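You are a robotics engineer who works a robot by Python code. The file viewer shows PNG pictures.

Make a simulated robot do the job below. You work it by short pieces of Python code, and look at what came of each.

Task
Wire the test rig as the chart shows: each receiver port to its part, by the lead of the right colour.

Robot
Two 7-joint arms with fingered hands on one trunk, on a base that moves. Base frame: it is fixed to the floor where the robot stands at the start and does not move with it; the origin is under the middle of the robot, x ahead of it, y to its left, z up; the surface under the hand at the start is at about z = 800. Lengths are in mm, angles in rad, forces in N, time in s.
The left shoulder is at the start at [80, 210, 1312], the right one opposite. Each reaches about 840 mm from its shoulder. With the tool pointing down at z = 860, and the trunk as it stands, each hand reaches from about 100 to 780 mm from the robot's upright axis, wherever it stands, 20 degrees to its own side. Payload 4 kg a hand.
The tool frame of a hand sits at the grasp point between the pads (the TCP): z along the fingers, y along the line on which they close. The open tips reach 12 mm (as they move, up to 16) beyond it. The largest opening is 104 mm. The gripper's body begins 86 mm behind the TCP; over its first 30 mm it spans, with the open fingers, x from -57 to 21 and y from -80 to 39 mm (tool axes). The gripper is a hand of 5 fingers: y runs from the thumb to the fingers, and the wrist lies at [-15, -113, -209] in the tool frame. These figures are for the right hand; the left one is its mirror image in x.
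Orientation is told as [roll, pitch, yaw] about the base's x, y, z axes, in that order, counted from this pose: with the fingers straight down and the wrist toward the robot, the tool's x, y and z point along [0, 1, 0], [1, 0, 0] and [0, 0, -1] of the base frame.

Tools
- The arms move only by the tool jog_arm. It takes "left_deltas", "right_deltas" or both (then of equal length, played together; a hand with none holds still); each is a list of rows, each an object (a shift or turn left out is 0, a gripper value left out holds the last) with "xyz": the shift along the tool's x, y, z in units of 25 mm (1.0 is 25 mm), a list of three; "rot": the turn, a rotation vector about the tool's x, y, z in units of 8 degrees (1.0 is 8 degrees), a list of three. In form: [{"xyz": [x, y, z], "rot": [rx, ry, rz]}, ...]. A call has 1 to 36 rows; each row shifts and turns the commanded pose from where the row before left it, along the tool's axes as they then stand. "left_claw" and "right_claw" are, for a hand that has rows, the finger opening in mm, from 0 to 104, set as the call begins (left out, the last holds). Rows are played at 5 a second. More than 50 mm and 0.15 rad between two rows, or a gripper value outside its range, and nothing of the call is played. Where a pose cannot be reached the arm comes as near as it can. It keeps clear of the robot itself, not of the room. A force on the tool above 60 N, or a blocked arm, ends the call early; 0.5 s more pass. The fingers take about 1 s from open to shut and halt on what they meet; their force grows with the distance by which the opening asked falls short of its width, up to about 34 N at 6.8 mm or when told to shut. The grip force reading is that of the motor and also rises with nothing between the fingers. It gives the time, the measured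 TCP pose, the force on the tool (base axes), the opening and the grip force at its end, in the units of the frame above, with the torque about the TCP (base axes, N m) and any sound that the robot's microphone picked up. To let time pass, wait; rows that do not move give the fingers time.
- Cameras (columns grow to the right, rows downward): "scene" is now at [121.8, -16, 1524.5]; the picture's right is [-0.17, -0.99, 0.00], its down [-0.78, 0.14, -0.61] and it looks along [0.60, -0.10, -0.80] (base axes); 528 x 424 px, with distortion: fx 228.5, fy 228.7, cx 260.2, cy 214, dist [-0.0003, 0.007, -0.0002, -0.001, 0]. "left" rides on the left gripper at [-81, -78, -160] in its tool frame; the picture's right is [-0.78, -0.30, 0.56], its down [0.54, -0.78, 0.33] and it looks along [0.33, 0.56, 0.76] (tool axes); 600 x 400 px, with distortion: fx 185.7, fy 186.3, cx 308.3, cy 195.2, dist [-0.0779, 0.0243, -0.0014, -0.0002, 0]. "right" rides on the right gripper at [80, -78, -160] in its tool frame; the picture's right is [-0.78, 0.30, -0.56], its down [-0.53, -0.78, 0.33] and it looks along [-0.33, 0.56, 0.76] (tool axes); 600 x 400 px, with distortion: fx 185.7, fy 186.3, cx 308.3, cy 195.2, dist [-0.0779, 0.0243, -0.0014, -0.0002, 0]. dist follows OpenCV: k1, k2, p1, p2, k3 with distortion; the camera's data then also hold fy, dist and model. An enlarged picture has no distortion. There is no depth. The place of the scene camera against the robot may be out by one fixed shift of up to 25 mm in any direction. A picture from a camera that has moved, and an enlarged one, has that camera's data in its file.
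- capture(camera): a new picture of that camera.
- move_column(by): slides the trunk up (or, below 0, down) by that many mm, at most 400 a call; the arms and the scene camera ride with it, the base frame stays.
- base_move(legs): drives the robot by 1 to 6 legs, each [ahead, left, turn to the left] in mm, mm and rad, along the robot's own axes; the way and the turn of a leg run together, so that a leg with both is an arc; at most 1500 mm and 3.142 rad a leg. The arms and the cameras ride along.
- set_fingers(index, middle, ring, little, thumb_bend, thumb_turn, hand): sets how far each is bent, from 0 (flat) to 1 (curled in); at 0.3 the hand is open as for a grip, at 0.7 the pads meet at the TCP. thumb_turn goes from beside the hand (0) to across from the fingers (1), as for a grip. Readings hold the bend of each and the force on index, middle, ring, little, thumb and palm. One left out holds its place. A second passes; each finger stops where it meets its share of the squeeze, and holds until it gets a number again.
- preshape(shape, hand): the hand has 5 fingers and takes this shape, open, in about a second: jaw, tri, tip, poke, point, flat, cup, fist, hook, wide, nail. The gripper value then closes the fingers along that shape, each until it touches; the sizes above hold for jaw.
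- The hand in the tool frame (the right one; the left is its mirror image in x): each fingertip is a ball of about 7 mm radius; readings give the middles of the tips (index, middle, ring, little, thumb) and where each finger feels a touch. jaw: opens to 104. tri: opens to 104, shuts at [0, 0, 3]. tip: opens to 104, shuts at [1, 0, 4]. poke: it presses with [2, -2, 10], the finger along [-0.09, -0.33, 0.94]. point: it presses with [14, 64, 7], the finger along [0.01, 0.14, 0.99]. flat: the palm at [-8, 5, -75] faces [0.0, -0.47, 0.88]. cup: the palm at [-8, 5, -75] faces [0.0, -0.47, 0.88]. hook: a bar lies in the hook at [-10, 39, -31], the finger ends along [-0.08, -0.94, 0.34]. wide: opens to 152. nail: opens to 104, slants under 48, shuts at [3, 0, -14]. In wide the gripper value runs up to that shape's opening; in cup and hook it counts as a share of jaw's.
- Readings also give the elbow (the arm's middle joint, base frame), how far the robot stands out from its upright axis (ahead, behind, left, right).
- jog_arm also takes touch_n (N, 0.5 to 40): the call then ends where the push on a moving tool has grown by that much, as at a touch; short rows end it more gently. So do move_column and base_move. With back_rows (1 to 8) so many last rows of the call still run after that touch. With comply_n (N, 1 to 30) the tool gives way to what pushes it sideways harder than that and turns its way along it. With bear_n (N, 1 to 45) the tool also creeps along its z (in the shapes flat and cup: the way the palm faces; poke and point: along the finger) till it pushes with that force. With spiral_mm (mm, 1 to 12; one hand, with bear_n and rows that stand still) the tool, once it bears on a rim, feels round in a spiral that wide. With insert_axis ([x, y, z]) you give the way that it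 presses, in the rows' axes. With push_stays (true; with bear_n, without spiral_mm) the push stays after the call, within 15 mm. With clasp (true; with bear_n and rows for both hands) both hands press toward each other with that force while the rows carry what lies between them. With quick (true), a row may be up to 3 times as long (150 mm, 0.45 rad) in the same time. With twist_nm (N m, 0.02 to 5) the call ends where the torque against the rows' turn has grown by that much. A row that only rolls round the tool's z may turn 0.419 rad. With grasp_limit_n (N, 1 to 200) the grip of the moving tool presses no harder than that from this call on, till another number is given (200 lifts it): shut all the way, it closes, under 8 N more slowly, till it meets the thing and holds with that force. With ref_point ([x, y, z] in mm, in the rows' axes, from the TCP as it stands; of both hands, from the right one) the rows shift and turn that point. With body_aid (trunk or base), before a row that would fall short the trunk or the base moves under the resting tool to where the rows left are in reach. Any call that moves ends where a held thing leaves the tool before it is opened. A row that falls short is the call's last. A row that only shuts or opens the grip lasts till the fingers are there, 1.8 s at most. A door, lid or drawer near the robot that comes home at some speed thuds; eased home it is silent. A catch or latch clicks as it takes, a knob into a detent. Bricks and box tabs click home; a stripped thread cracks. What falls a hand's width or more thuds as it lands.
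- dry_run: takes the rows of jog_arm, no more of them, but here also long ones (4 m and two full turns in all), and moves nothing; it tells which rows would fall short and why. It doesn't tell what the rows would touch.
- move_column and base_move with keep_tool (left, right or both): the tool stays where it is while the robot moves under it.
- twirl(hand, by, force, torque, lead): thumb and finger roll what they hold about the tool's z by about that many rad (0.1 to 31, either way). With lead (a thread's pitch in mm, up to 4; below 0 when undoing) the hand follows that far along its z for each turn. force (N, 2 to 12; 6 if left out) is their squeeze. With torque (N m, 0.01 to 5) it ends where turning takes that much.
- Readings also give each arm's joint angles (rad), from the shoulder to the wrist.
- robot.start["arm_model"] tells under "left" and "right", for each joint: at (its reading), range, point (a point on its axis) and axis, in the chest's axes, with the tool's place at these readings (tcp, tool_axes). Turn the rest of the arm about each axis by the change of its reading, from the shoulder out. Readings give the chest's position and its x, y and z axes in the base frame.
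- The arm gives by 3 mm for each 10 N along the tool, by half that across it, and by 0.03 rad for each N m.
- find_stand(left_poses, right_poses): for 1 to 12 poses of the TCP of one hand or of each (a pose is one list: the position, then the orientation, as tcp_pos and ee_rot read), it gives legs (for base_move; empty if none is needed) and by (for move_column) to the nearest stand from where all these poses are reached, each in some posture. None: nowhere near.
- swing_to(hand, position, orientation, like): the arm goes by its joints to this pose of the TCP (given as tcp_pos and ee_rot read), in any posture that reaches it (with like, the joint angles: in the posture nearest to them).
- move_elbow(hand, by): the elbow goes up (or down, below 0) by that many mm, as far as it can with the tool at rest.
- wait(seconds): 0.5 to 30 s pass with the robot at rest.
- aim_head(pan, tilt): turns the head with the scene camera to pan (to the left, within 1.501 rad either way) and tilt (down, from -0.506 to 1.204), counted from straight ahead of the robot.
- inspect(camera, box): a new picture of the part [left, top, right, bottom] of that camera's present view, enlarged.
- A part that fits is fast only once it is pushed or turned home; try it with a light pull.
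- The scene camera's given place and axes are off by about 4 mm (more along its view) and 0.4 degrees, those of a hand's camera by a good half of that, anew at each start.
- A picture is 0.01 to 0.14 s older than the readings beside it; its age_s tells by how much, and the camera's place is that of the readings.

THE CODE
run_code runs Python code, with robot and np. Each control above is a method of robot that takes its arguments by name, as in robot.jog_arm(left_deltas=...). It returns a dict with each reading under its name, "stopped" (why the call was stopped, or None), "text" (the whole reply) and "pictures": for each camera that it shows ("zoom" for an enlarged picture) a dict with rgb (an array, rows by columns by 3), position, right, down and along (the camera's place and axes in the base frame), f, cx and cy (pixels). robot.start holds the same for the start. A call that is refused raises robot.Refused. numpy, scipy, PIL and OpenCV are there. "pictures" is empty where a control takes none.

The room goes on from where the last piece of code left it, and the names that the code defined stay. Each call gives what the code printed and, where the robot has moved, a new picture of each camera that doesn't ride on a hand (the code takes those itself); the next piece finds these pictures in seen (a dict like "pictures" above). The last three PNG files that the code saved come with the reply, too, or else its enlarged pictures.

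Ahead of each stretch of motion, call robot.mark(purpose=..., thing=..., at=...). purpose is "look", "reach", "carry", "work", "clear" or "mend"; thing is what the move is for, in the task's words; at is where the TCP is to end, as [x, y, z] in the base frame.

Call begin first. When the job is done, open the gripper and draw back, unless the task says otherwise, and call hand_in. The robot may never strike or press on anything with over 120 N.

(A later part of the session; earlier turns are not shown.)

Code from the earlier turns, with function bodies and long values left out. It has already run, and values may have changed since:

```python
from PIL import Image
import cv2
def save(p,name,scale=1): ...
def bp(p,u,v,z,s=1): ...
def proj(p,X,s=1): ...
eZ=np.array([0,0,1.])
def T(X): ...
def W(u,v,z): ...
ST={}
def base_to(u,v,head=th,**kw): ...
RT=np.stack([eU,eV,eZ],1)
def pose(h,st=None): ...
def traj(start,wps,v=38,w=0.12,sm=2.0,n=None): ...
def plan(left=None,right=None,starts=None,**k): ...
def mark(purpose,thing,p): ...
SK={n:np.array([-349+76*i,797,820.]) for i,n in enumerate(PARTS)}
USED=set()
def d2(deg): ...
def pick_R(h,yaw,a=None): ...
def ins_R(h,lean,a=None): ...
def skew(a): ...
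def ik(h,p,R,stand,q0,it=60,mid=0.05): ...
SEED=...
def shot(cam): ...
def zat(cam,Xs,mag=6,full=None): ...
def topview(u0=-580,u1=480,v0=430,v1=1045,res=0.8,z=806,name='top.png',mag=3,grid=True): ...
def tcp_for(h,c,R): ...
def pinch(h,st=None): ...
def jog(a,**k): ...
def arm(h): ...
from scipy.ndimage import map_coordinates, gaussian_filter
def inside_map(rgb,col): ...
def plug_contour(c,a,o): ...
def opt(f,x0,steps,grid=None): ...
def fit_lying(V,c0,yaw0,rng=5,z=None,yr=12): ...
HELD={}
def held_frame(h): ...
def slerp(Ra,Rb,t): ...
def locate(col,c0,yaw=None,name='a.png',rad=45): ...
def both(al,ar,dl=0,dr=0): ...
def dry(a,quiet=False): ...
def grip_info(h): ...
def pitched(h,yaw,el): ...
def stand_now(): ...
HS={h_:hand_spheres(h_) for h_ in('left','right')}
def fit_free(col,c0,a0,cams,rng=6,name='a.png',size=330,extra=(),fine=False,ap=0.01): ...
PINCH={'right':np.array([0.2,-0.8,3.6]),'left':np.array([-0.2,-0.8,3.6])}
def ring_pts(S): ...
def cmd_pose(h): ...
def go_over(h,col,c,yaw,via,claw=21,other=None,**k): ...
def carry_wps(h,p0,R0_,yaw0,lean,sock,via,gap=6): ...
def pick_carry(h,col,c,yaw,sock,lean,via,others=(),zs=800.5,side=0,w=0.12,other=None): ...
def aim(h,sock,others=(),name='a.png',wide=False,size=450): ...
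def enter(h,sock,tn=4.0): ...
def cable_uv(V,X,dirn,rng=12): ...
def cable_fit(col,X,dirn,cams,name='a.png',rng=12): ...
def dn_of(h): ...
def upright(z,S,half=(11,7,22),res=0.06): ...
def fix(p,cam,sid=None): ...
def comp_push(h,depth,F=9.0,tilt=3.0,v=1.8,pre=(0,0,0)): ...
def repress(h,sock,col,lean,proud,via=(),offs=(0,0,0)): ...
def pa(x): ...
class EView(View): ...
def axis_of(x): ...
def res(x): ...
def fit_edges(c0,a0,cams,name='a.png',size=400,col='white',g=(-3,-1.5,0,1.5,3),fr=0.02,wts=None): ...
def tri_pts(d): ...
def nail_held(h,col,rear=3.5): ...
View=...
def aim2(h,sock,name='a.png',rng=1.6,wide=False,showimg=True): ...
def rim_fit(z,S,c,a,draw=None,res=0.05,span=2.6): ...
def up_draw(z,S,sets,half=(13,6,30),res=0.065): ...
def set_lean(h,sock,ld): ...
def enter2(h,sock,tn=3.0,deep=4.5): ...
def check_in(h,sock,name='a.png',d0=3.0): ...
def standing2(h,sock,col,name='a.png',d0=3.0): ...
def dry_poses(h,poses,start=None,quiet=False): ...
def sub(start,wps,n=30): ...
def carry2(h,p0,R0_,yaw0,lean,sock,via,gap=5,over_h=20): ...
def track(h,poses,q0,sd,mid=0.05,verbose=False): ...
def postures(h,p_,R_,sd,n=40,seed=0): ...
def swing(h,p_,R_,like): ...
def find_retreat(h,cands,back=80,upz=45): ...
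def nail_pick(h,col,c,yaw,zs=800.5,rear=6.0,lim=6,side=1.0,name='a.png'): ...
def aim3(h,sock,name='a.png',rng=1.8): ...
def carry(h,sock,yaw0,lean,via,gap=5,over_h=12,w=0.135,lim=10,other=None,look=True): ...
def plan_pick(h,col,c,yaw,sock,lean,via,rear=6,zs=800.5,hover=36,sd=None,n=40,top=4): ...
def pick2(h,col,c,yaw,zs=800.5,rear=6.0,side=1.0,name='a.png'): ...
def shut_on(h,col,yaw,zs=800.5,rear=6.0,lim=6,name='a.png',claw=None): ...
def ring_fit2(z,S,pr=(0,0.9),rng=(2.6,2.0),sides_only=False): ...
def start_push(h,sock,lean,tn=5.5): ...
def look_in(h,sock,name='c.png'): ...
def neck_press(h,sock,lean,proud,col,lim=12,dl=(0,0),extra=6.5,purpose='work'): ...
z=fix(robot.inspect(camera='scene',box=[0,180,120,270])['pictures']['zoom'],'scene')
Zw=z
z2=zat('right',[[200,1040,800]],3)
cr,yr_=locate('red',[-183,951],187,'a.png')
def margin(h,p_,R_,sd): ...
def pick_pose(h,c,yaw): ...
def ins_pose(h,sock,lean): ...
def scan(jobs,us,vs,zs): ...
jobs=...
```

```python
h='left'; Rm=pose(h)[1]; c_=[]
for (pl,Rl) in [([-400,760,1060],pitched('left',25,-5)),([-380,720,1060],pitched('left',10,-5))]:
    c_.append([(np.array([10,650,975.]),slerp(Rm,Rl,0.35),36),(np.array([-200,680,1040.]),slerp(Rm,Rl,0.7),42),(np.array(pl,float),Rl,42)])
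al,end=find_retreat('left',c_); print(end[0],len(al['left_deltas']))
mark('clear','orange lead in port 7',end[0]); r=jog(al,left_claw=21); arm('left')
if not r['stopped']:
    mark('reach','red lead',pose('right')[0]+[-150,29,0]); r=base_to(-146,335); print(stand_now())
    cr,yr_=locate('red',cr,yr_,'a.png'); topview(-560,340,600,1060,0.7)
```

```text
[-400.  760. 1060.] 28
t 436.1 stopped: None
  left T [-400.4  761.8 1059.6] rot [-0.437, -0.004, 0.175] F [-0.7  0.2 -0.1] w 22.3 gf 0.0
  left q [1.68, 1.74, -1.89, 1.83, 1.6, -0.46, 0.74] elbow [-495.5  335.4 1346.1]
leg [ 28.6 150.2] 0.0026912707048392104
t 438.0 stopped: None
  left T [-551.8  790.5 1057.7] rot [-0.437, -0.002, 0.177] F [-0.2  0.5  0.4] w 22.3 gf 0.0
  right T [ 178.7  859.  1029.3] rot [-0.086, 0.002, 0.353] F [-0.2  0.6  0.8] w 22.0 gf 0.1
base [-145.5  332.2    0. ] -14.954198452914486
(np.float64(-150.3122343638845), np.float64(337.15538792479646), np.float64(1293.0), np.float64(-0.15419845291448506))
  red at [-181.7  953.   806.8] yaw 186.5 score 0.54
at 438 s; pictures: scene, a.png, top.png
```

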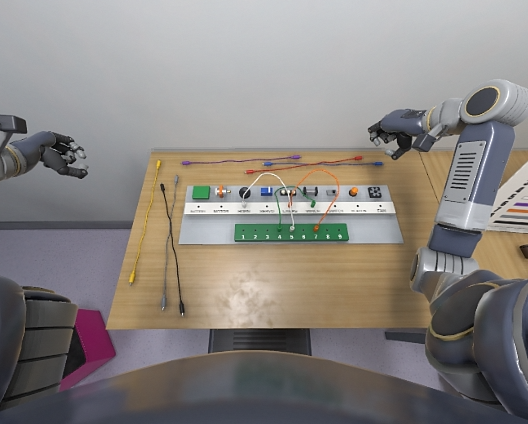

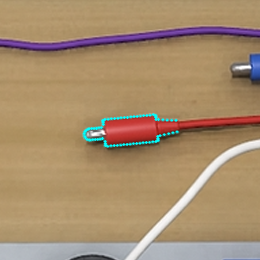

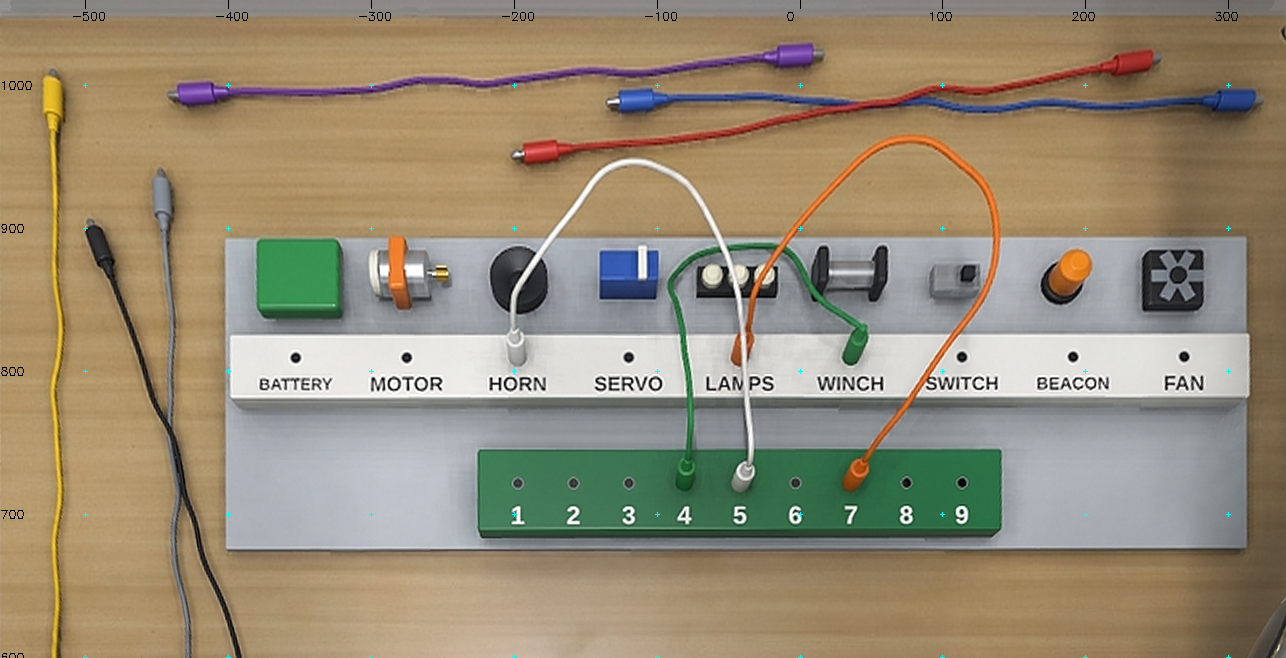

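```python
def aim3(h,sock,name='a.png'):
    H=HELD[h]; col=H['col']; p,Rm=pose(h); c0=p+Rm@H['c']; a0=Rm@H['a']; S=SK[sock]
    z=zat(h,[S+[0,0,12]],6); d,sc,x=ring_fit2(z,S,(-1.3 if h=='left' else 0.3,0.8),(2.8,1.7)); print('  tie',d,'score %.2f'%sc); H['tie']=d; H['ring']=sc
    z['position']=z['position']-W(*d); V=EView(z,col); e1=np.cross(S-V.o,eZ); e1/=np.linalg.norm(e1); e2=np.cross(eZ,e1)
    def pa(x): a=a0+np.radians(x[2])*e1; a/=np.linalg.norm(a); return c0+x[0]*a0+x[1]*e1,a
    f=lambda x,mm: V.score(*pa(x),mm)-0.0005*(x[0]**2+x[1]**2)-0.0001*x[2]**2
    x,sc=opt(f,np.zeros(3),[1,.7,2],[np.arange(-5,5.1,1.25),np.arange(-3.6,3.7,1.2),[-6,0,6]]); c,a=pa(x); H['e']=(e1,e2); H['lean']=(np.degrees(a@e1),np.degrees(a@e2)); H['fit']=(c,a)
    rf=rim_fit(z,S,c,a); dz=(rf['face']-0.4)-(c+12*a-S)[2]; print('  fit along,side,lean',x,'score %.2f | rim lean %.1f score %.2f dz %.1f'%(sc,rf['lean'],rf['sc'],dz))
    set_lean(h,sock,float(np.clip(rf['lean'],-7,5)) if abs(dz)<2 and rf['sc']>0.2 else -2.0)
    hf,rs=(11,4,22),0.045
    Image.fromarray(np.hstack([up_draw(z,S,[],hf,rs),up_draw(z,S,[(plug_contour(*H['fit'],V.o)[0],(0,255,255)),(rf['pts'][::2],(255,255,0)),(np.array(ring_pts(S)),(255,0,255))],hf,rs)])).save(name)
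def approach(h,col,c,yaw,vias,sock=None,lean=None,via=None,rear=6,hover=22,go=True,other=None):
    R=pick_R(h,yaw); p0=tcp_for(h,np.r_[np.array(c[:2])-rear*d2(yaw)[:2],808.8],R); Rm=pose(h)[1]
    ap=[(tcp_for(h,x,slerp(Rm,R,t)),slerp(Rm,R,t),42) if np.isscalar(t) else (tcp_for(h,x,t),t,42) for x,t in vias]+[(p0+[0,0,hover+45],R,36),(p0+[0,0,hover],R,16)]
    a=plan(**{h:ap},w=0.135); print(' approach rows',len(a[h+'_deltas']))
    if len(a[h+'_deltas'])>36 or not dry(a,True): return False
    if sock:
        nail_held(h,col,rear); wc=carry2(h,p0,R,yaw,lean,sock,via); print(' carry rows',len(traj((p0,R),wc,w=0.135)))
        if not dry_poses(h,sub(pose(h),ap,11)+[(p0,R)]+sub((p0,R),wc,24),quiet=True): return False
    if not go: return True
    if other is not None: a=both(a,other[0],*other[1:]) if h=='left' else both(other[0],a,*other[1:])
    mark('reach',col+' lead',ap[-1][0]); r=jog(a,**{h+'_claw':21}); arm(h); d=pose(h)[0]-ap[-1][0]; print('  off target',d)
    return not r['stopped'] and np.linalg.norm(d)<8
h='right'; viaR=[([-215,935,880],0.15,-14),([-290,880,915],0.55,-48),([-342,820,905],0.92,-83)]
ok=approach(h,'red',cr,yr_,[([-90,950,1020],0.85)],'BATTERY',255,viaR)
if ok: save(shot(h),'b.png',1.3); save(zat('scene',[[-130,860,860]],4),'c.png',1.3)
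```

```text
approach rows 17
 carry rows 22
t 441.7 stopped: None
  right T [-181.4  953.   815.2] rot [0.524, 0.0, -0.144] F [ 0.1 -0.2  0.5] w 22.0 gf 0.0
  right q [-0.04, 0.64, -0.5, 0.75, 0.71, -0.6, 0.2] elbow [  65.8  578.7 1041.8]
  off target [-0.7 -0.5 -1.9]
at 442 s; pictures: scene, b.png, c.png
```

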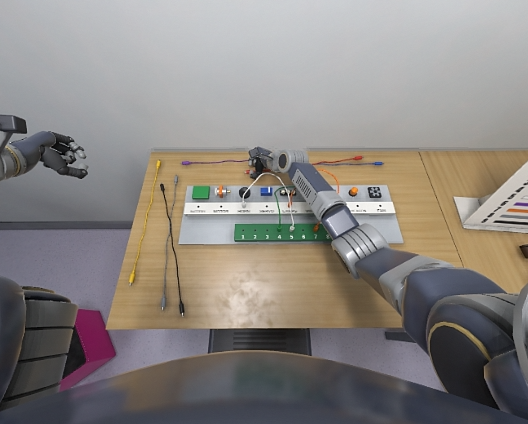

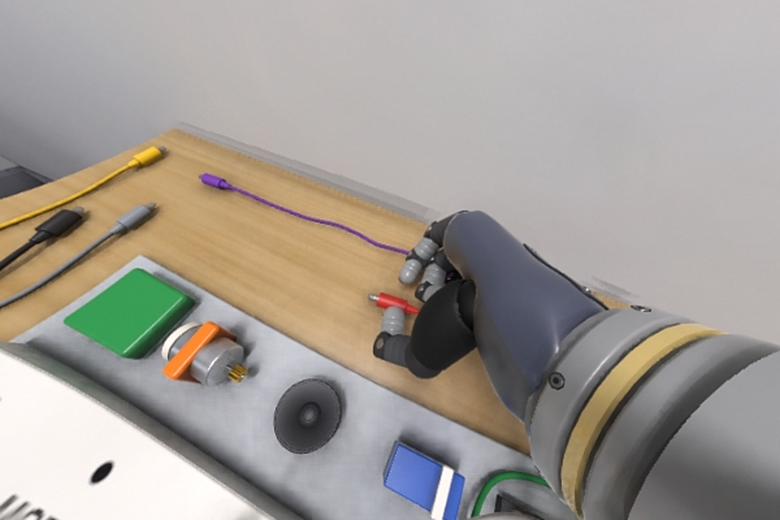

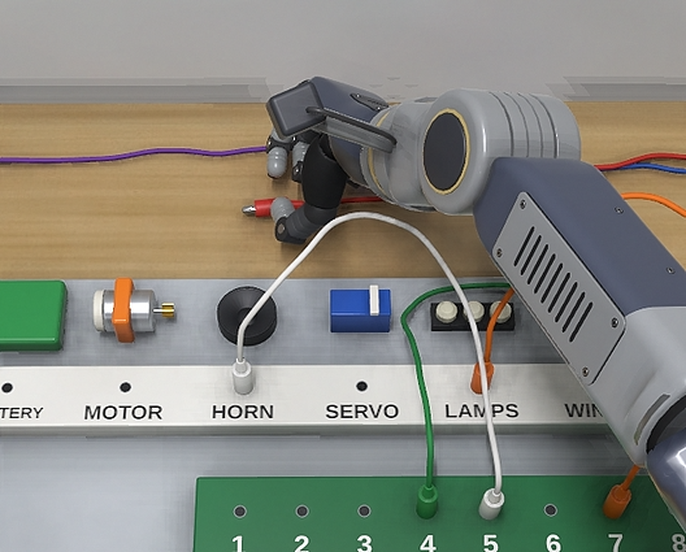

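```python
def cable3d(col,cams,box,step=6,thr=0.5,zoom=None):
    """voxels that look like the cable in all the given cameras"""
    g=np.stack(np.meshgrid(*[np.arange(a,b,step/2) for a,b in box],indexing='ij'),-1).reshape(-1,3); ok=np.ones(len(g),bool); ctr=g.mean(0)
    for cm in cams:
        z=zat(cm,[ctr],(zoom or {}).get(cm,3)); F=inside_map(z['rgb'],col); F=cv2.dilate(F.astype(np.float32),np.ones((3,3))); q=proj(z,g@RT.T); Hh,Ww=F.shape
        ins=(q[:,0]>=0)&(q[:,0]<Ww-1)&(q[:,1]>=0)&(q[:,1]<Hh-1); v=np.zeros(len(g)); v[ins]=F[q[ins,1].round().astype(int),q[ins,0].round().astype(int)]; ok&=v>thr
    return g[ok]
zl=zat('left',[[-120,800,900]],3); zs=zat('scene',[[-120,800,900]],4); save(zl,'a.png',1.4); save(zs,'b.png',1.4)
```

```text
at 442 s; pictures: a.png, b.png
```

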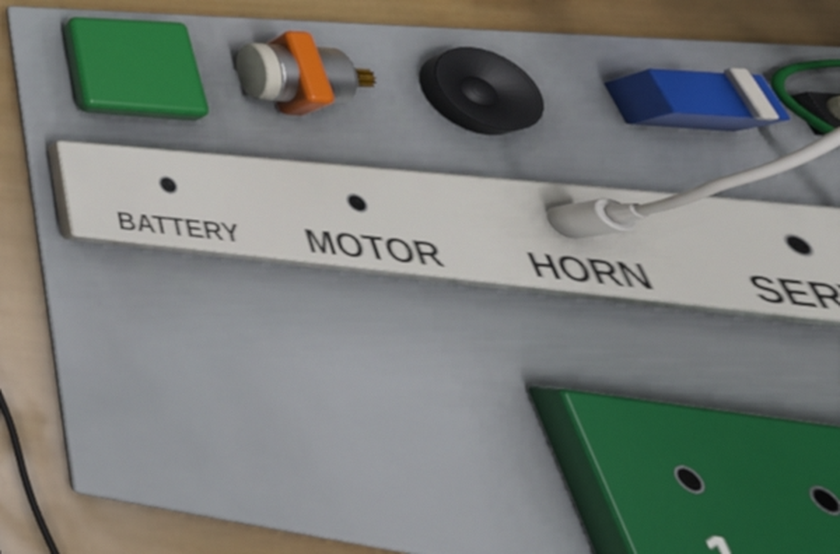

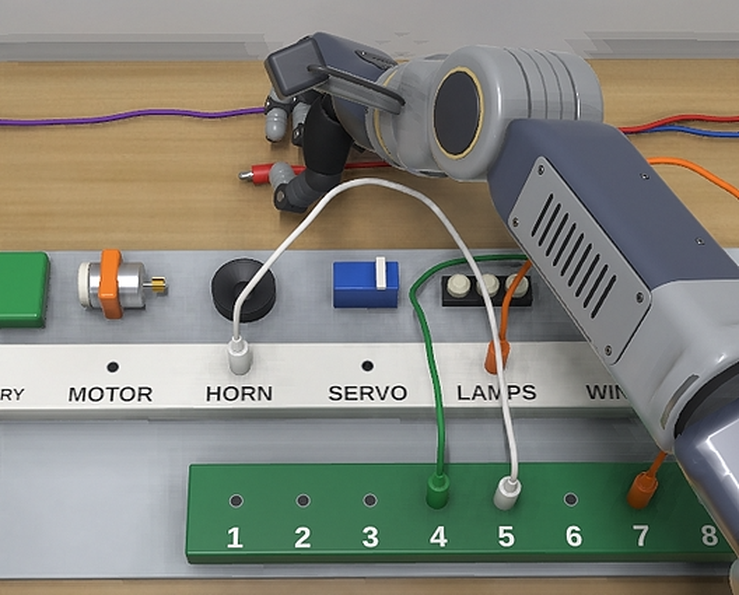

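```python
def poly(pts,n=8):
    pts=np.array(pts,float); return np.vstack([np.linspace(a,b,n) for a,b in zip(pts[:-1],pts[1:])])
ARCH={'white':poly([[-196,801,856],[-188,808,910],[-160,815,960],[-125,815,982],[-85,800,965],[-55,760,915],[-44,715,856]])}
def clearance(h,poses,obs,q0=None,sd=None):
    sd=sd or stand_now(); tr=track(h,poses,ST[h+'_joint angles'] if q0 is None else q0,sd,mid=0); out=[]
    for (p_,R_),t in zip(poses,tr):
        C=HS[h][:,:3]@R_.T+p_; r_=HS[h][:,3]; F_=np.linspace(t[4],t[5],7); C=np.vstack([C,F_]); r_=np.r_[r_,[50]*7]
        D=np.linalg.norm(C[:,None]-obs[None],axis=2)-r_[:,None]; out.append((int(D.min()),int(D.min(1).argmin())))
    return out
h='right'; R=pick_R(h,yr_); p0=tcp_for(h,np.r_[cr[:2]-6*d2(yr_)[:2],808.5],R)
viaR=[([-195,950,895],0.02,-3),([-275,925,930],0.25,-22),([-335,865,935],0.68,-58),([-347,815,900],0.96,-86)]
ps=traj((p0,R),carry2(h,p0,R,yr_,255,'BATTERY',viaR),w=0.135); print(clearance(h,ps,ARCH['white']))
y2=pick2(h,'red',cr,yr_); print(y2)
```

```text
[(2, 20), (3, 20), (5, 20), (14, 20), (29, 20), (37, 19), (52, 19), (74, 29), (86, 28), (93, 28), (100, 28), (109, 28), (116, 6), (120, 5), (122, 5), (121, 5), (120, 6), (120, 5), (120, 5), (120, 5), (119, 5), (118, 5), (118, 5), (118, 5)]
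  hand camera [-182.9  952.7  806.7] 187.1 score 0.46 pinch [-176.4  953.3  828.9]
 down: pinch [-174.8  954.2  810.6] [0.1, 0.0, 0.2, 0.1, 0.1, 0.0] None
 on table: pinch [-175.   955.5  808.3] [0.0, 0.1, 0.0, 0.0, 0.5, 0.0] [None, None, None, None, [-2.0, -21.4, -7.5]]
 shut: pinch [-175.3  954.7  807.8]
 grip right: w 8.5 f [4.5, 0.1, 0.0, 0.1, 6.2, 0.0] sep 22.2 | idx tip[  4.1  10.  -13.5] al -0.6 dn 1.0 y -4.9 ang 12 | thb tip[  2.9 -12.1 -15.6] al 1.0 dn 2.5 y 3.4 ang 37
  held: rear 8.4 yaw off 1.0 score 0.56
187.09620621769994
at 446 s; pictures: scene, c.png, a.png
```

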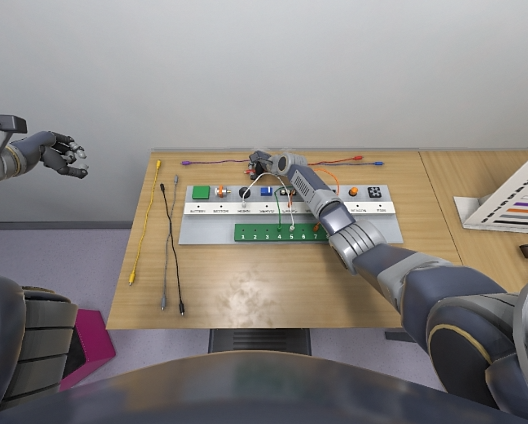

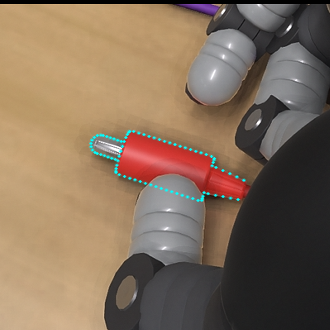

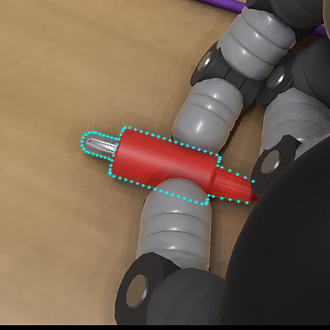

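```python
viaR=[([-200,948,875],0.04,-4),([-275,915,900],0.28,-24),([-330,855,915],0.68,-58),([-347,812,895],0.96,-86)]
ps=traj(pose(h),carry2(h,*pose(h),y2,255,'BATTERY',viaR),w=0.135); cl=clearance(h,ps,ARCH['white']); print(cl)
if min(c[0] for c in cl[4:])>15: ok=carry(h,'BATTERY',y2,255,viaR); save(zat('scene',[[-130,900,830]],3),'b.png',1.4)
```

```text
[(4, 20), (5, 20), (6, 20), (11, 20), (17, 20), (23, 20), (38, 20), (56, 19), (68, 19), (78, 19), (89, 19), (99, 7), (105, 6), (110, 6), (113, 6), (115, 6), (116, 5), (118, 5), (119, 5), (119, 5), (118, 5), (118, 5), (118, 5)]
 rows 22
t 451.5 stopped: None
  right T [-345.5  811.7  853.1] rot [-1.043, -0.001, 1.057] F [ 0.4  0.  -0.1] w 6.5 gf 9.8
 grip right: w 6.5 f [7.4, 0.0, 0.1, 0.0, 7.3, 0.1] sep 22.6 | idx tip[  4.5   8.8 -13.7] al -1.2 dn 2.0 y -4.6 ang 23 | thb tip[  3.6 -13.7 -15.3] al 0.9 dn 2.6 y 6.0 ang 23
  right q [-0.43, 0.63, -1.27, 0.99, -0.65, -0.9, 0.41] elbow [  10.3  581.5 1045.7]
  off target [ 1.  -0.5  0.2]
  tie [0.7 0.1 0.8] score 0.40
  fit along,side,lean [-1.3 -1.  -1. ] score 0.62 | rim lean -3.4 score 0.54 dz 0.2
  tip - socket: side -0.4 depth -2.4 up 6.6; lever 29.1
at 451 s; pictures: scene, a.png, b.png
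```

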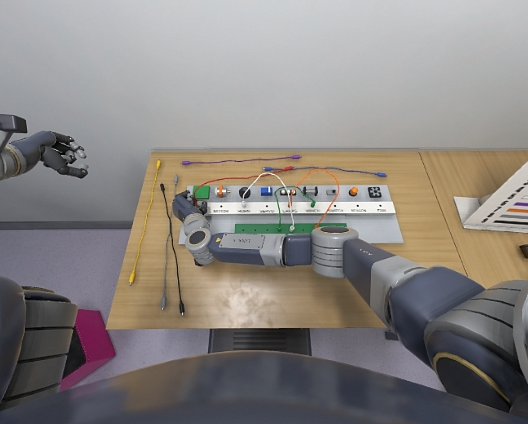

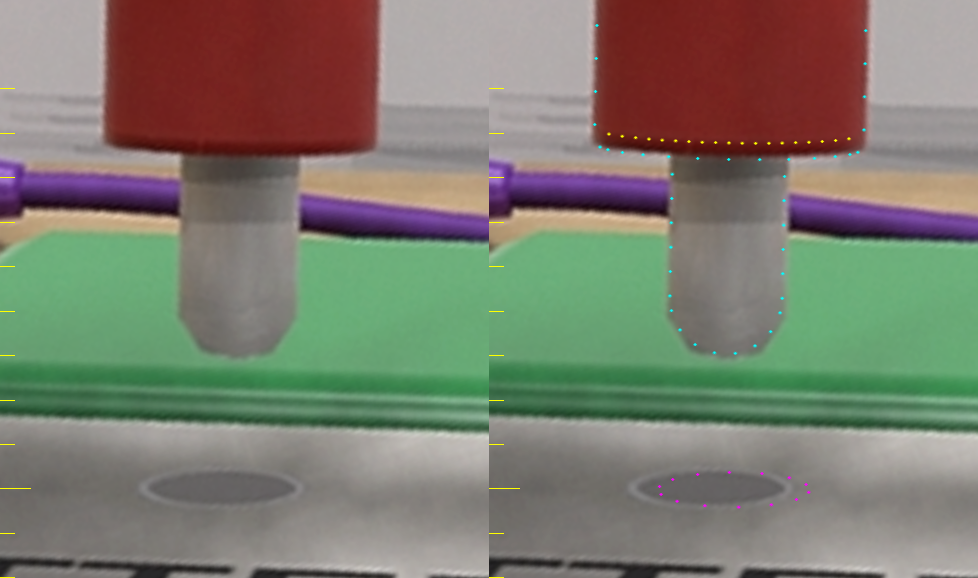

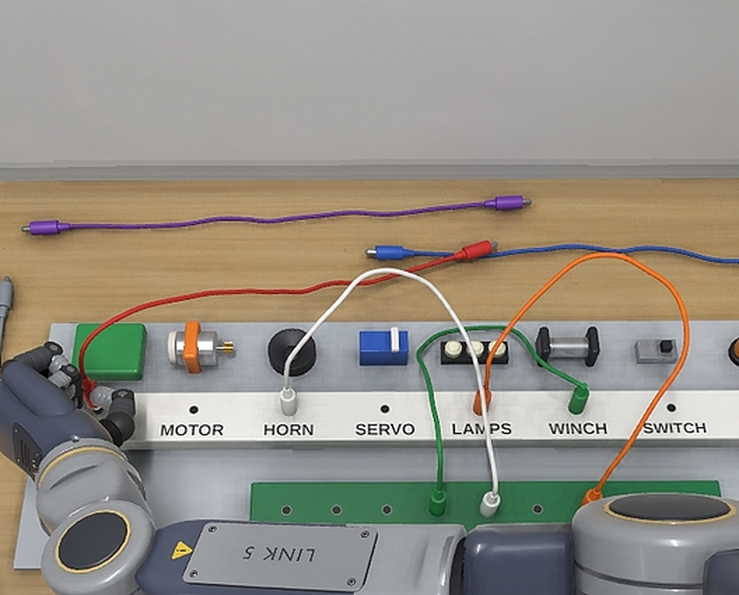

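```python
def sym_refine(z,S,u0,w0,rng=1.6):
    o=T(z['position']); e=np.cross(S-o,eZ); e/=np.linalg.norm(e); xs=np.arange(-8,8.01,0.05); X,Z=np.meshgrid(xs,np.arange(-0.25,0.26,0.05))
    q=proj(z,(S+(u0+X).reshape(-1,1)*e+(w0+Z).reshape(-1,1)*eZ)@RT.T).reshape(X.shape+(2,)).astype(np.float32); im=cv2.remap(z['rgb'].astype(np.float32),q[...,0],q[...,1],cv2.INTER_CUBIC).mean(0)
    g=np.gradient(gaussian_filter(im,(2.5,0)),axis=0); best=[]
    for k in range(-int(rng/0.05),int(rng/0.05)+1):
        i=160+k; r_=np.arange(54,86); A=g[i+r_]; B=-g[i-r_]; best.append(((A*B).sum()/(np.sqrt((A*A).sum()*(B*B).sum())+0.5),k*0.05))
    return max(best)
h='right'; S=SK['BATTERY']; z=zat(h,[S+[0,0,12]],6); print(sym_refine(z,S,0.7,0.8))
_rf2=ring_fit2
def ring_fit2(z,S,pr=(0,0.9),rng=(2.6,2.0),sides_only=False):
    d,sc,(u_,w_)=_rf2(z,S,pr,rng,sides_only); s2,du=sym_refine(z,S,u_,w_)
    if s2>0.5: u_+=du
    o=T(z['position']); e=np.cross(S-o,eZ); e/=np.linalg.norm(e); return u_*e+w_*eZ,sc,(u_,w_)
aim3(h,'BATTERY'); H=HELD[h]
if abs(H['off']@H['e'][0]-0.75)<0.5:
    r=enter2(h,'BATTERY',tn=3.0); pr=look_in(h,'BATTERY')
```

```text
(np.float32(0.90331787), -1.0)
  tie [-0.3 -0.   0.9] score 0.39
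  fit along,side,lean [-1.2  0.  -1. ] score 0.62 | rim lean -4.6 score 0.55 dz 0.1
  tip - socket: side 0.6 depth -3.0 up 6.5; lever 29.2
t 453.6 stopped: stopped in row 8 (right hand): the force on the tool changed by as much as was asked; the commanded pose now lies on the row's line, as far along as the tool got
  right T [-347.6  813.1  843.7] rot [-1.049, 0.014, 1.055] F [ 0.2 -0.8  0.9] w 6.5 gf 10.2
 grip right: w 6.5 f [7.7, 0.0, 0.0, 0.0, 8.1, 0.1] sep 22.6 | idx tip[  4.5   8.8 -13.7] al -0.0 dn 1.7 y -4.5 ang 21 | thb tip[  3.6 -13.7 -15.3] al 2.3 dn 2.5 y 6.1 ang 22
  in by 2.9, moved [-2.1  1.4 -9.4] planned [ -1.2   0.6 -11. ]
  seen: proud 6.6 side 0.5 pin leans 1.1 score 0.59
at 454 s; pictures: scene, a.png, c.png
```

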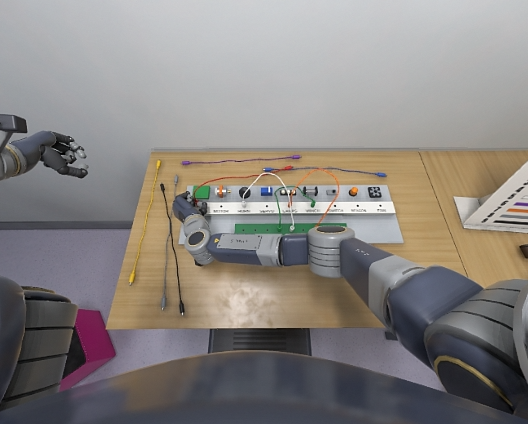

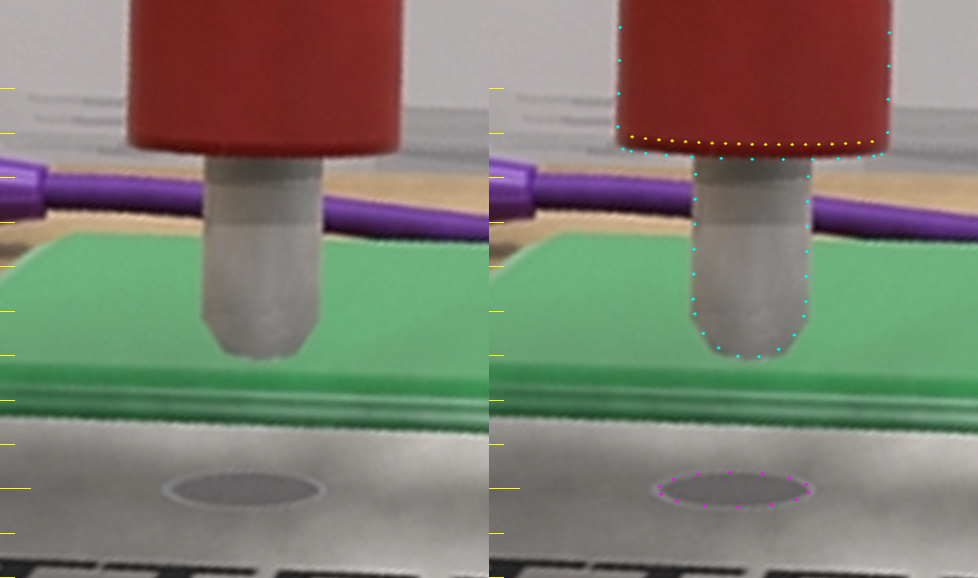

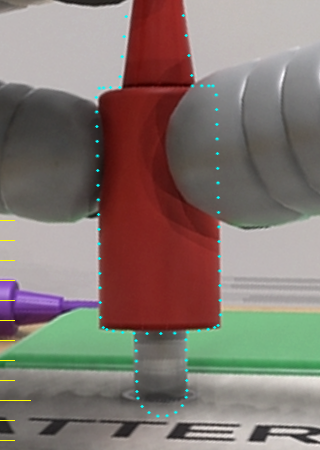

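```python
def seat(h,sock,lean):
    pr=start_push(h,sock,lean)
    if not 0<pr<7.3: return False
    r=neck_press(h,sock,lean,pr,HELD[h]['col']); ok='snap' in r['text']
    if ok: USED.add(sock)
    return ok
print(seat('right','BATTERY',255))
save(zat('scene',[[-50,965,810]],6),'b.png',1.6)
```

```text
t 455.2 stopped: stopped in row 5 (right hand): the force on the tool changed by as much as was asked; the commanded pose now lies on the row's line, as far along as the tool got
  right T [-347.8  813.3  841.4] rot [-1.053, -0.014, 1.054] F [ 1.9 -0.9  1.3] w 6.2 gf 9.8
 grip right: w 6.2 f [8.8, 0.0, 0.1, 0.0, 9.3, 0.1] sep 21.6 | idx tip[  4.5   8.8 -13.7] al 0.1 dn 3.8 y -5.2 ang 36 | thb tip[  2.  -12.6 -15.3] al 4.3 dn 2.5 y 4.7 ang 28
  down 2.300000000000068
  seen: proud 4.2 side -0.6 pin leans 1.0 score 0.62
t 457.4 stopped: None
  right T [-344.9  813.6  852.6] rot [-1.053, -0.011, 1.045] F [-0.4 -0.6 -0.6] w 18.6 gf 0.0
  off [-1.4  0.7 -0.8] [0.0, 0.0, 0.0, 0.0, 0.0, 0.1]
t 459.7 stopped: None
  right T [-347.5  815.5  847.4] rot [-1.057, -0.037, 1.05] F [ 1.   0.3 12.7] w 6.2 gf 12.3
 grip right: w 6.2 f [12.6, 0.0, 0.0, 0.1, 12.3, 0.0] sep 21.1 | idx tip[  4.1   8.1 -14.7] al 1.1 dn 1.1 y -4.5 ang 14 | thb tip[ -0.2 -12.5 -16.2] al 5.8 dn 2.1 y 5.2 ang 22
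  down 5.2000000000000455
False
at 460 s; pictures: scene, c.png, a.png, b.png
```

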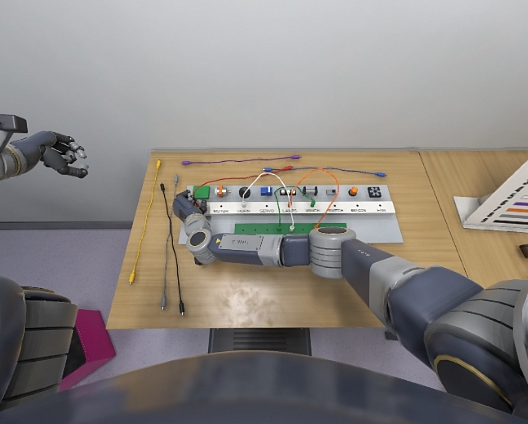

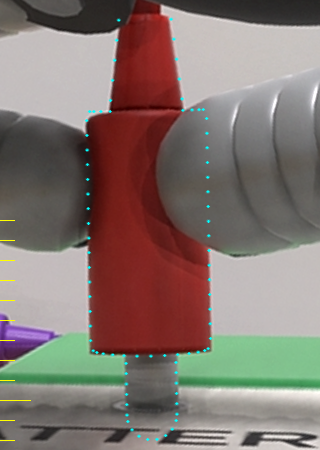

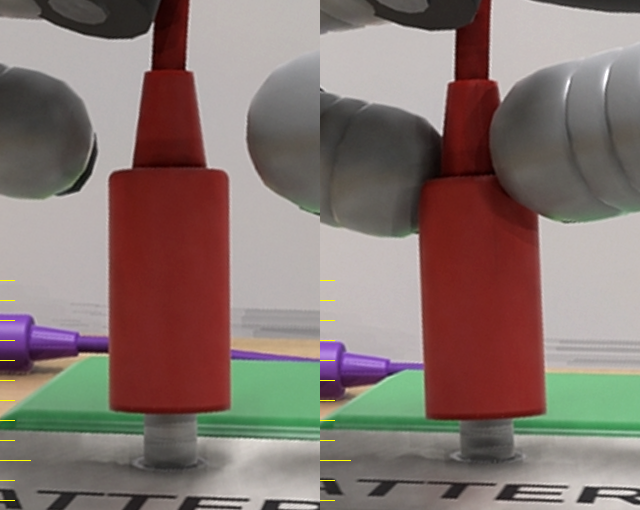

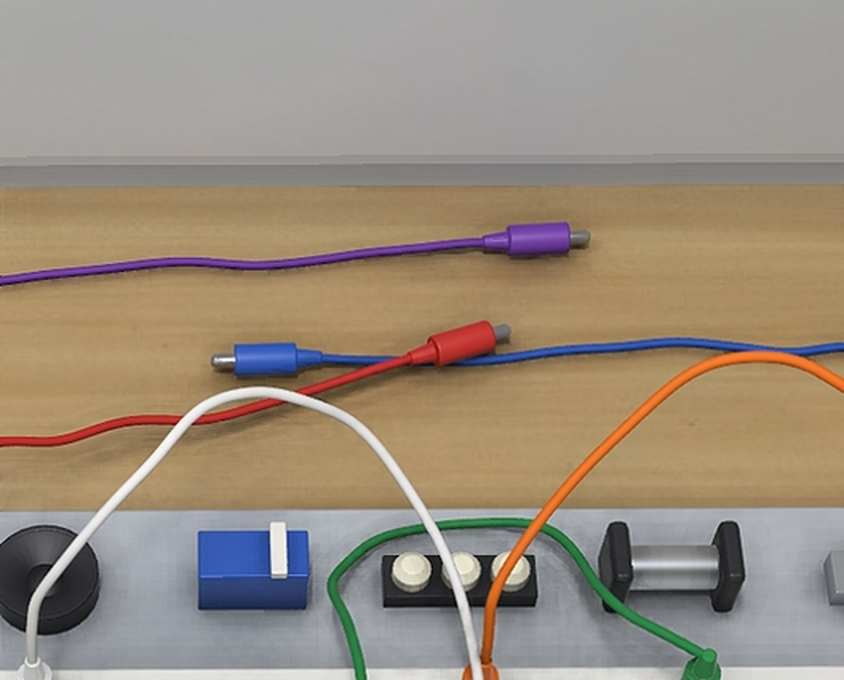

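```python
def nudge(h,sock,lean,toward,thumb,down,n=3):
    z0=pose(h)[0][2]; Rm=pose(h)[1]; t=-Rm[:,1].copy(); t[2]=0; t/=np.linalg.norm(t); d=Rm.T@(toward*d2(lean)+thumb*t)/25; dz=Rm.T@(-eZ*down)/25
    r=jog({h+'_deltas':[{'xyz':(d/2).tolist()}]*2+[{'xyz':(dz/n).tolist()}]*n}); grip_info(h); print('  down',z0-pose(h)[0][2])
    S=SK[sock]; Image.fromarray(upright(zat(h,[S+[0,0,16]],6),S,(16,5,46),0.1)).save('a.png'); return r
r=nudge('right','BATTERY',255,1.6,1.0,3.5)
```

```text
t 461.1 stopped: None
  right T [-347.2  813.1  845.5] rot [-1.057, -0.039, 1.048] F [ 1.6  0.1 14.4] w 5.3 gf 11.6
  ! heard: snap
 grip right: w 5.3 f [11.3, 0.0, 0.0, 0.0, 15.1, 0.1] sep 21.1 | idx tip[  5.8   8.3 -14.2] al 0.8 dn 0.9 y -5.3 ang 10 | thb tip[  0.2 -11.9 -16.6] al 6.7 dn 1.7 y 4.2 ang 22
  down 1.8999999999999773
at 461 s; pictures: scene, a.png
```

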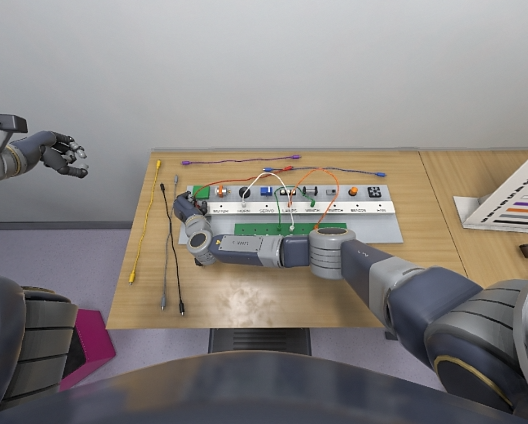

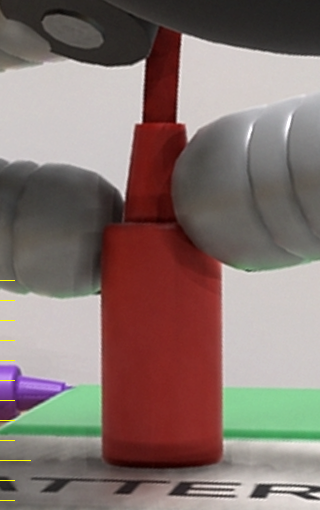

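```python
USED.add('BATTERY')
cR,yR=locate('red',[-20,970,808.5],20,'a.png')
via3=[([-40,965,890],0.08,-8),([-110,930,1000],0.35,-30),([-160,850,1030],0.62,-55),([-160,750,990],0.88,-80),([-130,712,915],1,-90,28)]
for lean in (-120,-35):
    print(lean); hv,R,out=plan_pick('left','red',cR,yR,'P3',lean,via3,rear=5,zs=802.5,n=30,top=3)
```

```text
red at [-36.7 962.8 808.5] yaw 26.7 score 0.58
-120
  m 0.34 [-0.39, 0.75, -0.6, 0.64, -0.26, -0.74, 1.76] elbow [-297.  597. 1063.] -> [1.47, 0.43, -2.23, 1.57, 1.55, -0.51, -2.61] [-498.  412. 1025.] far 2.1
  m 0.34 [-0.9, 0.82, 0.97, 0.64, -1.05, -0.51, 1.26] elbow [-183.  532. 1080.] -> [-1.16, -0.25, 0.67, 1.57, 1.34, -0.76, -2.66] [-437.  366. 1006.] far 2.9
  m 0.25 [-0.62, 0.71, 0.07, 0.64, -0.58, -0.67, 1.53] elbow [-253.  560. 1052.] -> [-0.05, -0.19, -0.18, 1.57, 1.16, -0.98, -2.76] [-367.  339. 1001.] far 2.3
  carry rows 31
-35
  m 0.34 [-0.62, 0.71, 0.07, 0.64, -0.58, -0.67, 1.53] elbow [-253.  560. 1052.] -> [-0.74, 0.19, -0.58, 1.24, -1.06, -1.48, 0.47] [-339.  451.  995.] far 2.3
  m 0.13 [-0.39, 0.75, -0.6, 0.64, -0.26, -0.74, 1.76] elbow [-297.  597. 1063.] -> [-0.25, 0.47, -1.48, 1.24, -0.62, -1.71, 0.68] [-345.  547. 1024.] far 2.1
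  m 0.14 [-0.9, 0.82, 0.97, 0.64, -1.05, -0.51, 1.26] elbow [-183.  532. 1080.] -> [-1.7, 0.2, 0.62, 1.24, -1.3, -1.31, 0.4] [-318.  396.  995.] far 2.9
  carry rows 25
at 463 s; pictures: a.png
```

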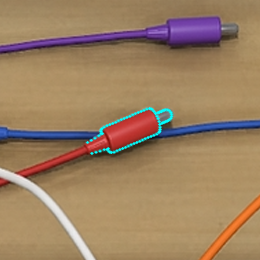

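```python
h='right'; Rm=pose(h)[1]; c_=[]
for p_,Rs_ in [([170,740,1060],pitched(h,205,-20)),([150,720,1060],pitched(h,230,-45))]:
    c_.append([(np.array([-250,640,1010.]),slerp(Rm,Rs_,0.25),36),(np.array([-40,660,1060.]),slerp(Rm,Rs_,0.65),42),(np.array(p_,float),Rs_,42)])
ar,end=find_retreat(h,c_,back=80,upz=45); print(end[0],len(ar['right_deltas']))
mark('clear','red lead in BATTERY',end[0]); r=jog(ar,right_claw=21); arm(h)
via3=[([-60,958,890],0.08,-8),([-130,920,1000],0.35,-30),([-170,840,1025],0.62,-55),([-165,745,985],0.88,-80),([-132,708,915],1,-90,28)]
ok=approach('left','red',cR,yR,[([-250,850,1060],0.7),([-90,935,1000],1.0)],'P3',-117,via3,rear=5,hover=24,go=False); print(ok)
```

```text
dry: right hand would fall short: row 20, 21, 22, 23, 24, 25, 26, 27 (row 20: the arm would meet the robot's body; short by 15.0 mm and 0.035 rad; another posture of the arm reaches the last pose; with body_aid the robot looks for a place from which the rows are in reach)
 dry: right hand would fall short: row 20, 21, 22, 23, 24, 25, 26 (row 20: the arm would meet the robot's body; short by 28.0 mm and 0.052 rad; another posture of the arm reaches the last pose; with body_aid the robot looks for a place from which the rows are in reach)
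Traceback (most recent call last):
  File "code184", line 5, in <module>
    ar,end=find_retreat(h,c_,back=80,upz=45); print(end[0],len(ar['right_deltas']))
                                                    ~~~^^^
TypeError: 'NoneType' object is not subscriptable
at 463 s; pictures: scene
```

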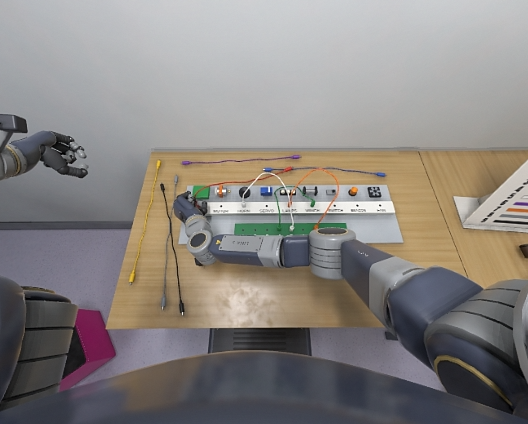

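```python
h='right'; Rm=pose(h)[1]; c_=[]
for p_,Rs_ in [([180,850,1050],pitched(h,205,-20)),([180,860,1040],pitched(h,215,-35)),([200,800,1040],pitched(h,190,0))]:
    c_.append([(np.array([-290,720,1020.]),slerp(Rm,Rs_,0.35),36),(np.array([-80,800,1050.]),slerp(Rm,Rs_,0.75),42),(np.array(p_,float),Rs_,42)])
ar,end=find_retreat(h,c_,back=80,upz=45); print(end[0],len(ar['right_deltas']))
mark('clear','red lead in BATTERY',end[0]); r=jog(ar,right_claw=21); arm(h)
via3=[([-60,958,890],0.08,-8),([-130,920,1000],0.35,-30),([-170,840,1025],0.62,-55),([-165,745,985],0.88,-80),([-132,708,915],1,-90,28)]
ok=approach('left','red',cR,yR,[([-250,850,1060],0.7),([-90,935,1000],1.0)],'P3',-117,via3,rear=5,hover=24,go=False); print(ok)
```

```text
[ 180.  850. 1050.] 27
t 469.0 stopped: None
  right T [ 180.9  852.2 1046.4] rot [0.169, 0.011, 0.178] F [-0.1  0.1 -1.2] w 21.4 gf 0.1
  right q [0.68, 0.74, -0.22, 1.49, 0.77, -1.81, -0.52] elbow [ 187.6  557.3 1056.3]
 approach rows 21
 carry rows 31
True
at 469 s; pictures: scene
```

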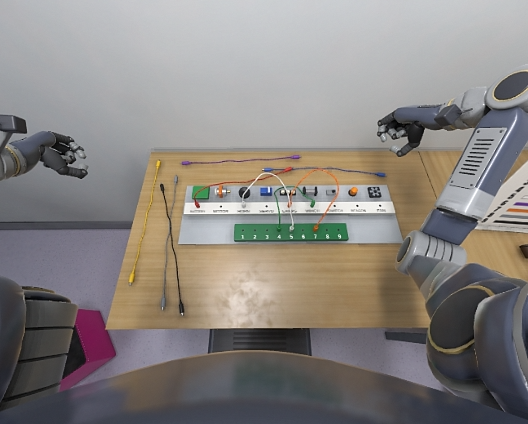

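```python
cR,yR=locate('red',cR,yR,None)
ok=approach('left','red',cR,yR,[([-250,850,1060],0.7),([-90,935,1000],1.0)],rear=5,hover=24)
if ok:
    c,a=fit_free('red',cR,d2(yR),['left','right'],rng=3,size=480,ap=0.001); save(zat('scene',[[-110,860,880]],4),'b.png',1.3); print(pinch('left'))
```

```text
red at [-36.7 962.4 808.5] yaw 26.6 score 0.57
 approach rows 21
t 473.6 stopped: None
  left T [-34.6 962.4 820.2] rot [-0.523, -0.004, 0.202] F [-0.2  0.   0.2] w 22.3 gf 0.1
  left q [-0.22, 1.01, -1.68, 0.63, 0.32, -0.7, 2.25] elbow [-318.7  664.9 1137.3]
  off target [ 2.4 -0.2  1.1]
  red centre [-36.5 962.8 812.6] axis [0.909, 0.415, 0.024] tip [-17.4 971.5 813.1] offs [-2.   1.1] score 0.62
[-38.8 959.9 833.9]
at 474 s; pictures: scene, a.png, b.png
```

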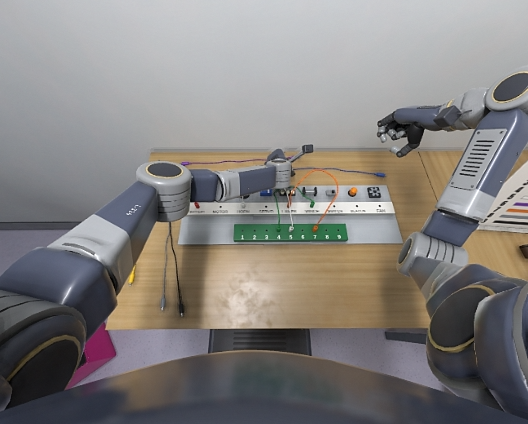

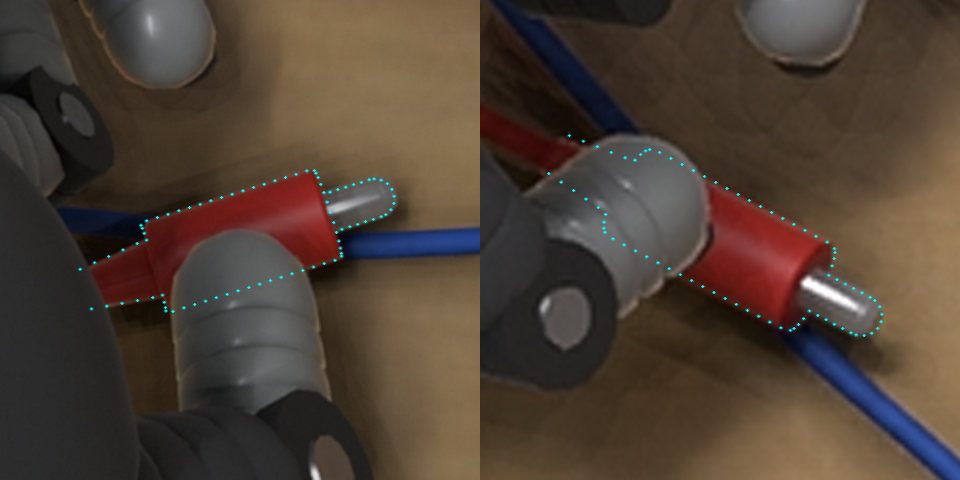

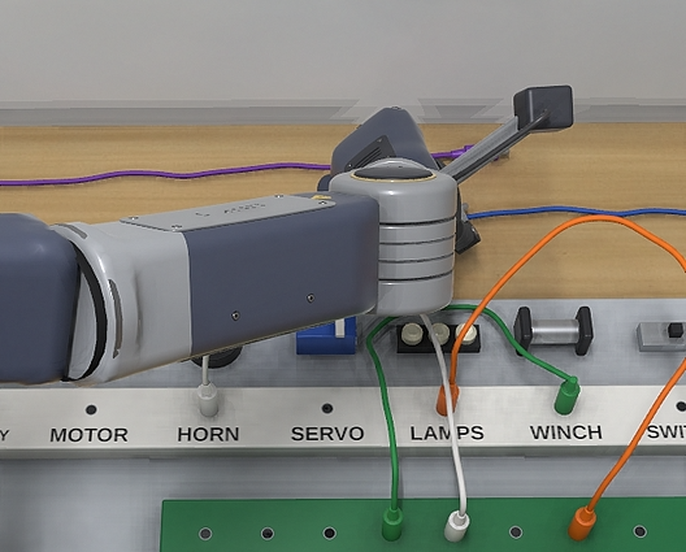

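```python
h='left'; ANG=65.0; V=View(zat(h,[cR],5),'red'); c2,y2,sc=fit_lying(V,cR,yR,3.4,z=810.5,yr=6); print(c2,y2,sc)
R=pick_R(h,y2); g=c2-4.5*d2(y2)+1.2*R[:,1]; g[2]=812.2
mark('reach','red lead',tcp_for(h,g,R)); r=jog(plan(left=[(tcp_for(h,g+[0,0,10],R),R,8),(tcp_for(h,g,R),R,4)],sm=1)); print(pinch(h),r['left_finger forces'],r.get('left_touch'))
c,a=fit_free('red',c2,d2(y2),['left','right'],rng=1.5,size=400,ap=0.001)
```

```text
[-36.8 963.7 810.5] 24.900115044003545 0.38030858864980477
t 475.1 stopped: None
  left T [-40.1 965.2 797.8] rot [-0.439, 0.002, 0.183] F [-0.3 -0.3  0.2] w 22.3 gf 0.0
[-43.3 963.3 811.8] [0.0, 0.0, 0.1, 0.0, 0.1, 0.1] None
  red centre [-36.7 962.2 810.5] axis [0.906, 0.423, 0.011] tip [-17.7 971.1 810.7] offs [-1.3 -0. ] score 0.86
at 475 s; pictures: scene, a.png
```

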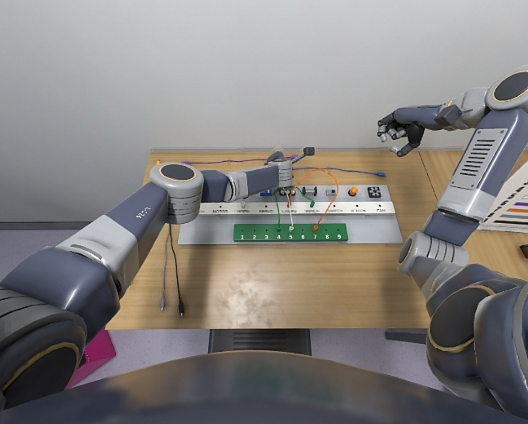

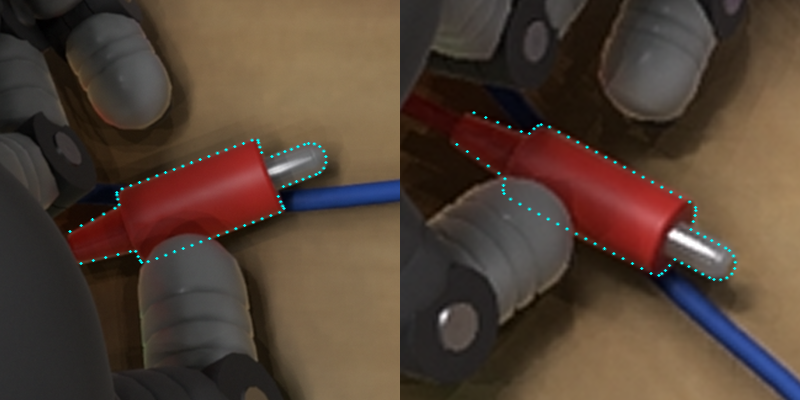

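```python
h='left'; r=jog({'left_deltas':[{'xyz':[0,-1.3/25,0]},{},{},{}]},left_claw=0,grasp_limit_n=6); grip_info(h)
if r['left_finger forces'][0]>2 and r['left_grip_width']>3:
    p,Rm=pose(h); mark('carry','red lead to P3',p+[-4,0,30]); r=jog(plan(left=[(p+[0,0,10],Rm,6),(p+[-4,0,30],Rm,12)],sm=1)); grip_info(h)
    c,a=fit_free('red',pinch(h)+5.5*d2(y2)+[0,0,-1.5],d2(y2),['left','right'],rng=3,size=400,ap=0.001); at,up=held_frame(h); p,Rm=pose(h); ct=Rm.T@(c-p); print('along,up,y',(ct-PINCH[h])@at,(ct-PINCH[h])@up,ct[1],np.round(Rm.T@a,2).tolist())
    save(zat('right',[[-40,960,815]],5),'b.png',1.2)
```

```text
t 476.4 stopped: None
  left T [-38.6 963.9 798.7] rot [-0.439, 0.002, 0.181] F [ 1.3 -0.4 -0.2] w 7.6 gf 5.8
 grip left: w 7.6 f [4.2, 0.0, 0.1, 0.0, 4.0, 0.0] sep 22.1 | idx tip[ -3.5   8.4 -13.9] al -1.0 dn 4.5 y -3.8 ang 50 | thb tip[ -2.7 -13.6 -15.7] al 1.7 dn 3.1 y 5.5 ang 29
t 477.9 stopped: None
  left T [-41.  964.5 828.1] rot [-0.439, 0.002, 0.181] F [-0.9 -0.   0.3] w 5.8 gf 5.6
 grip left: w 5.8 f [5.2, 0.1, 0.0, 0.1, 5.0, 0.1] sep 22.5 | idx tip[ -4.1   9.4 -12.7] al -1.7 dn 3.2 y -6.1 ang 28 | thb tip[ -3.2 -13.  -14.7] al 0.6 dn 4.0 y 4.7 ang 41
  red centre [-41.5 965.  838.2] axis [0.909, 0.414, 0.038] tip [-22.4 973.7 839. ] offs [-2.1  0.2] score 0.66
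along,up,y 3.4923372338714223 -3.981451062000037 0.6709391924158841 [-0.92, -0.01, 0.39]
at 478 s; pictures: scene, a.png, b.png
```

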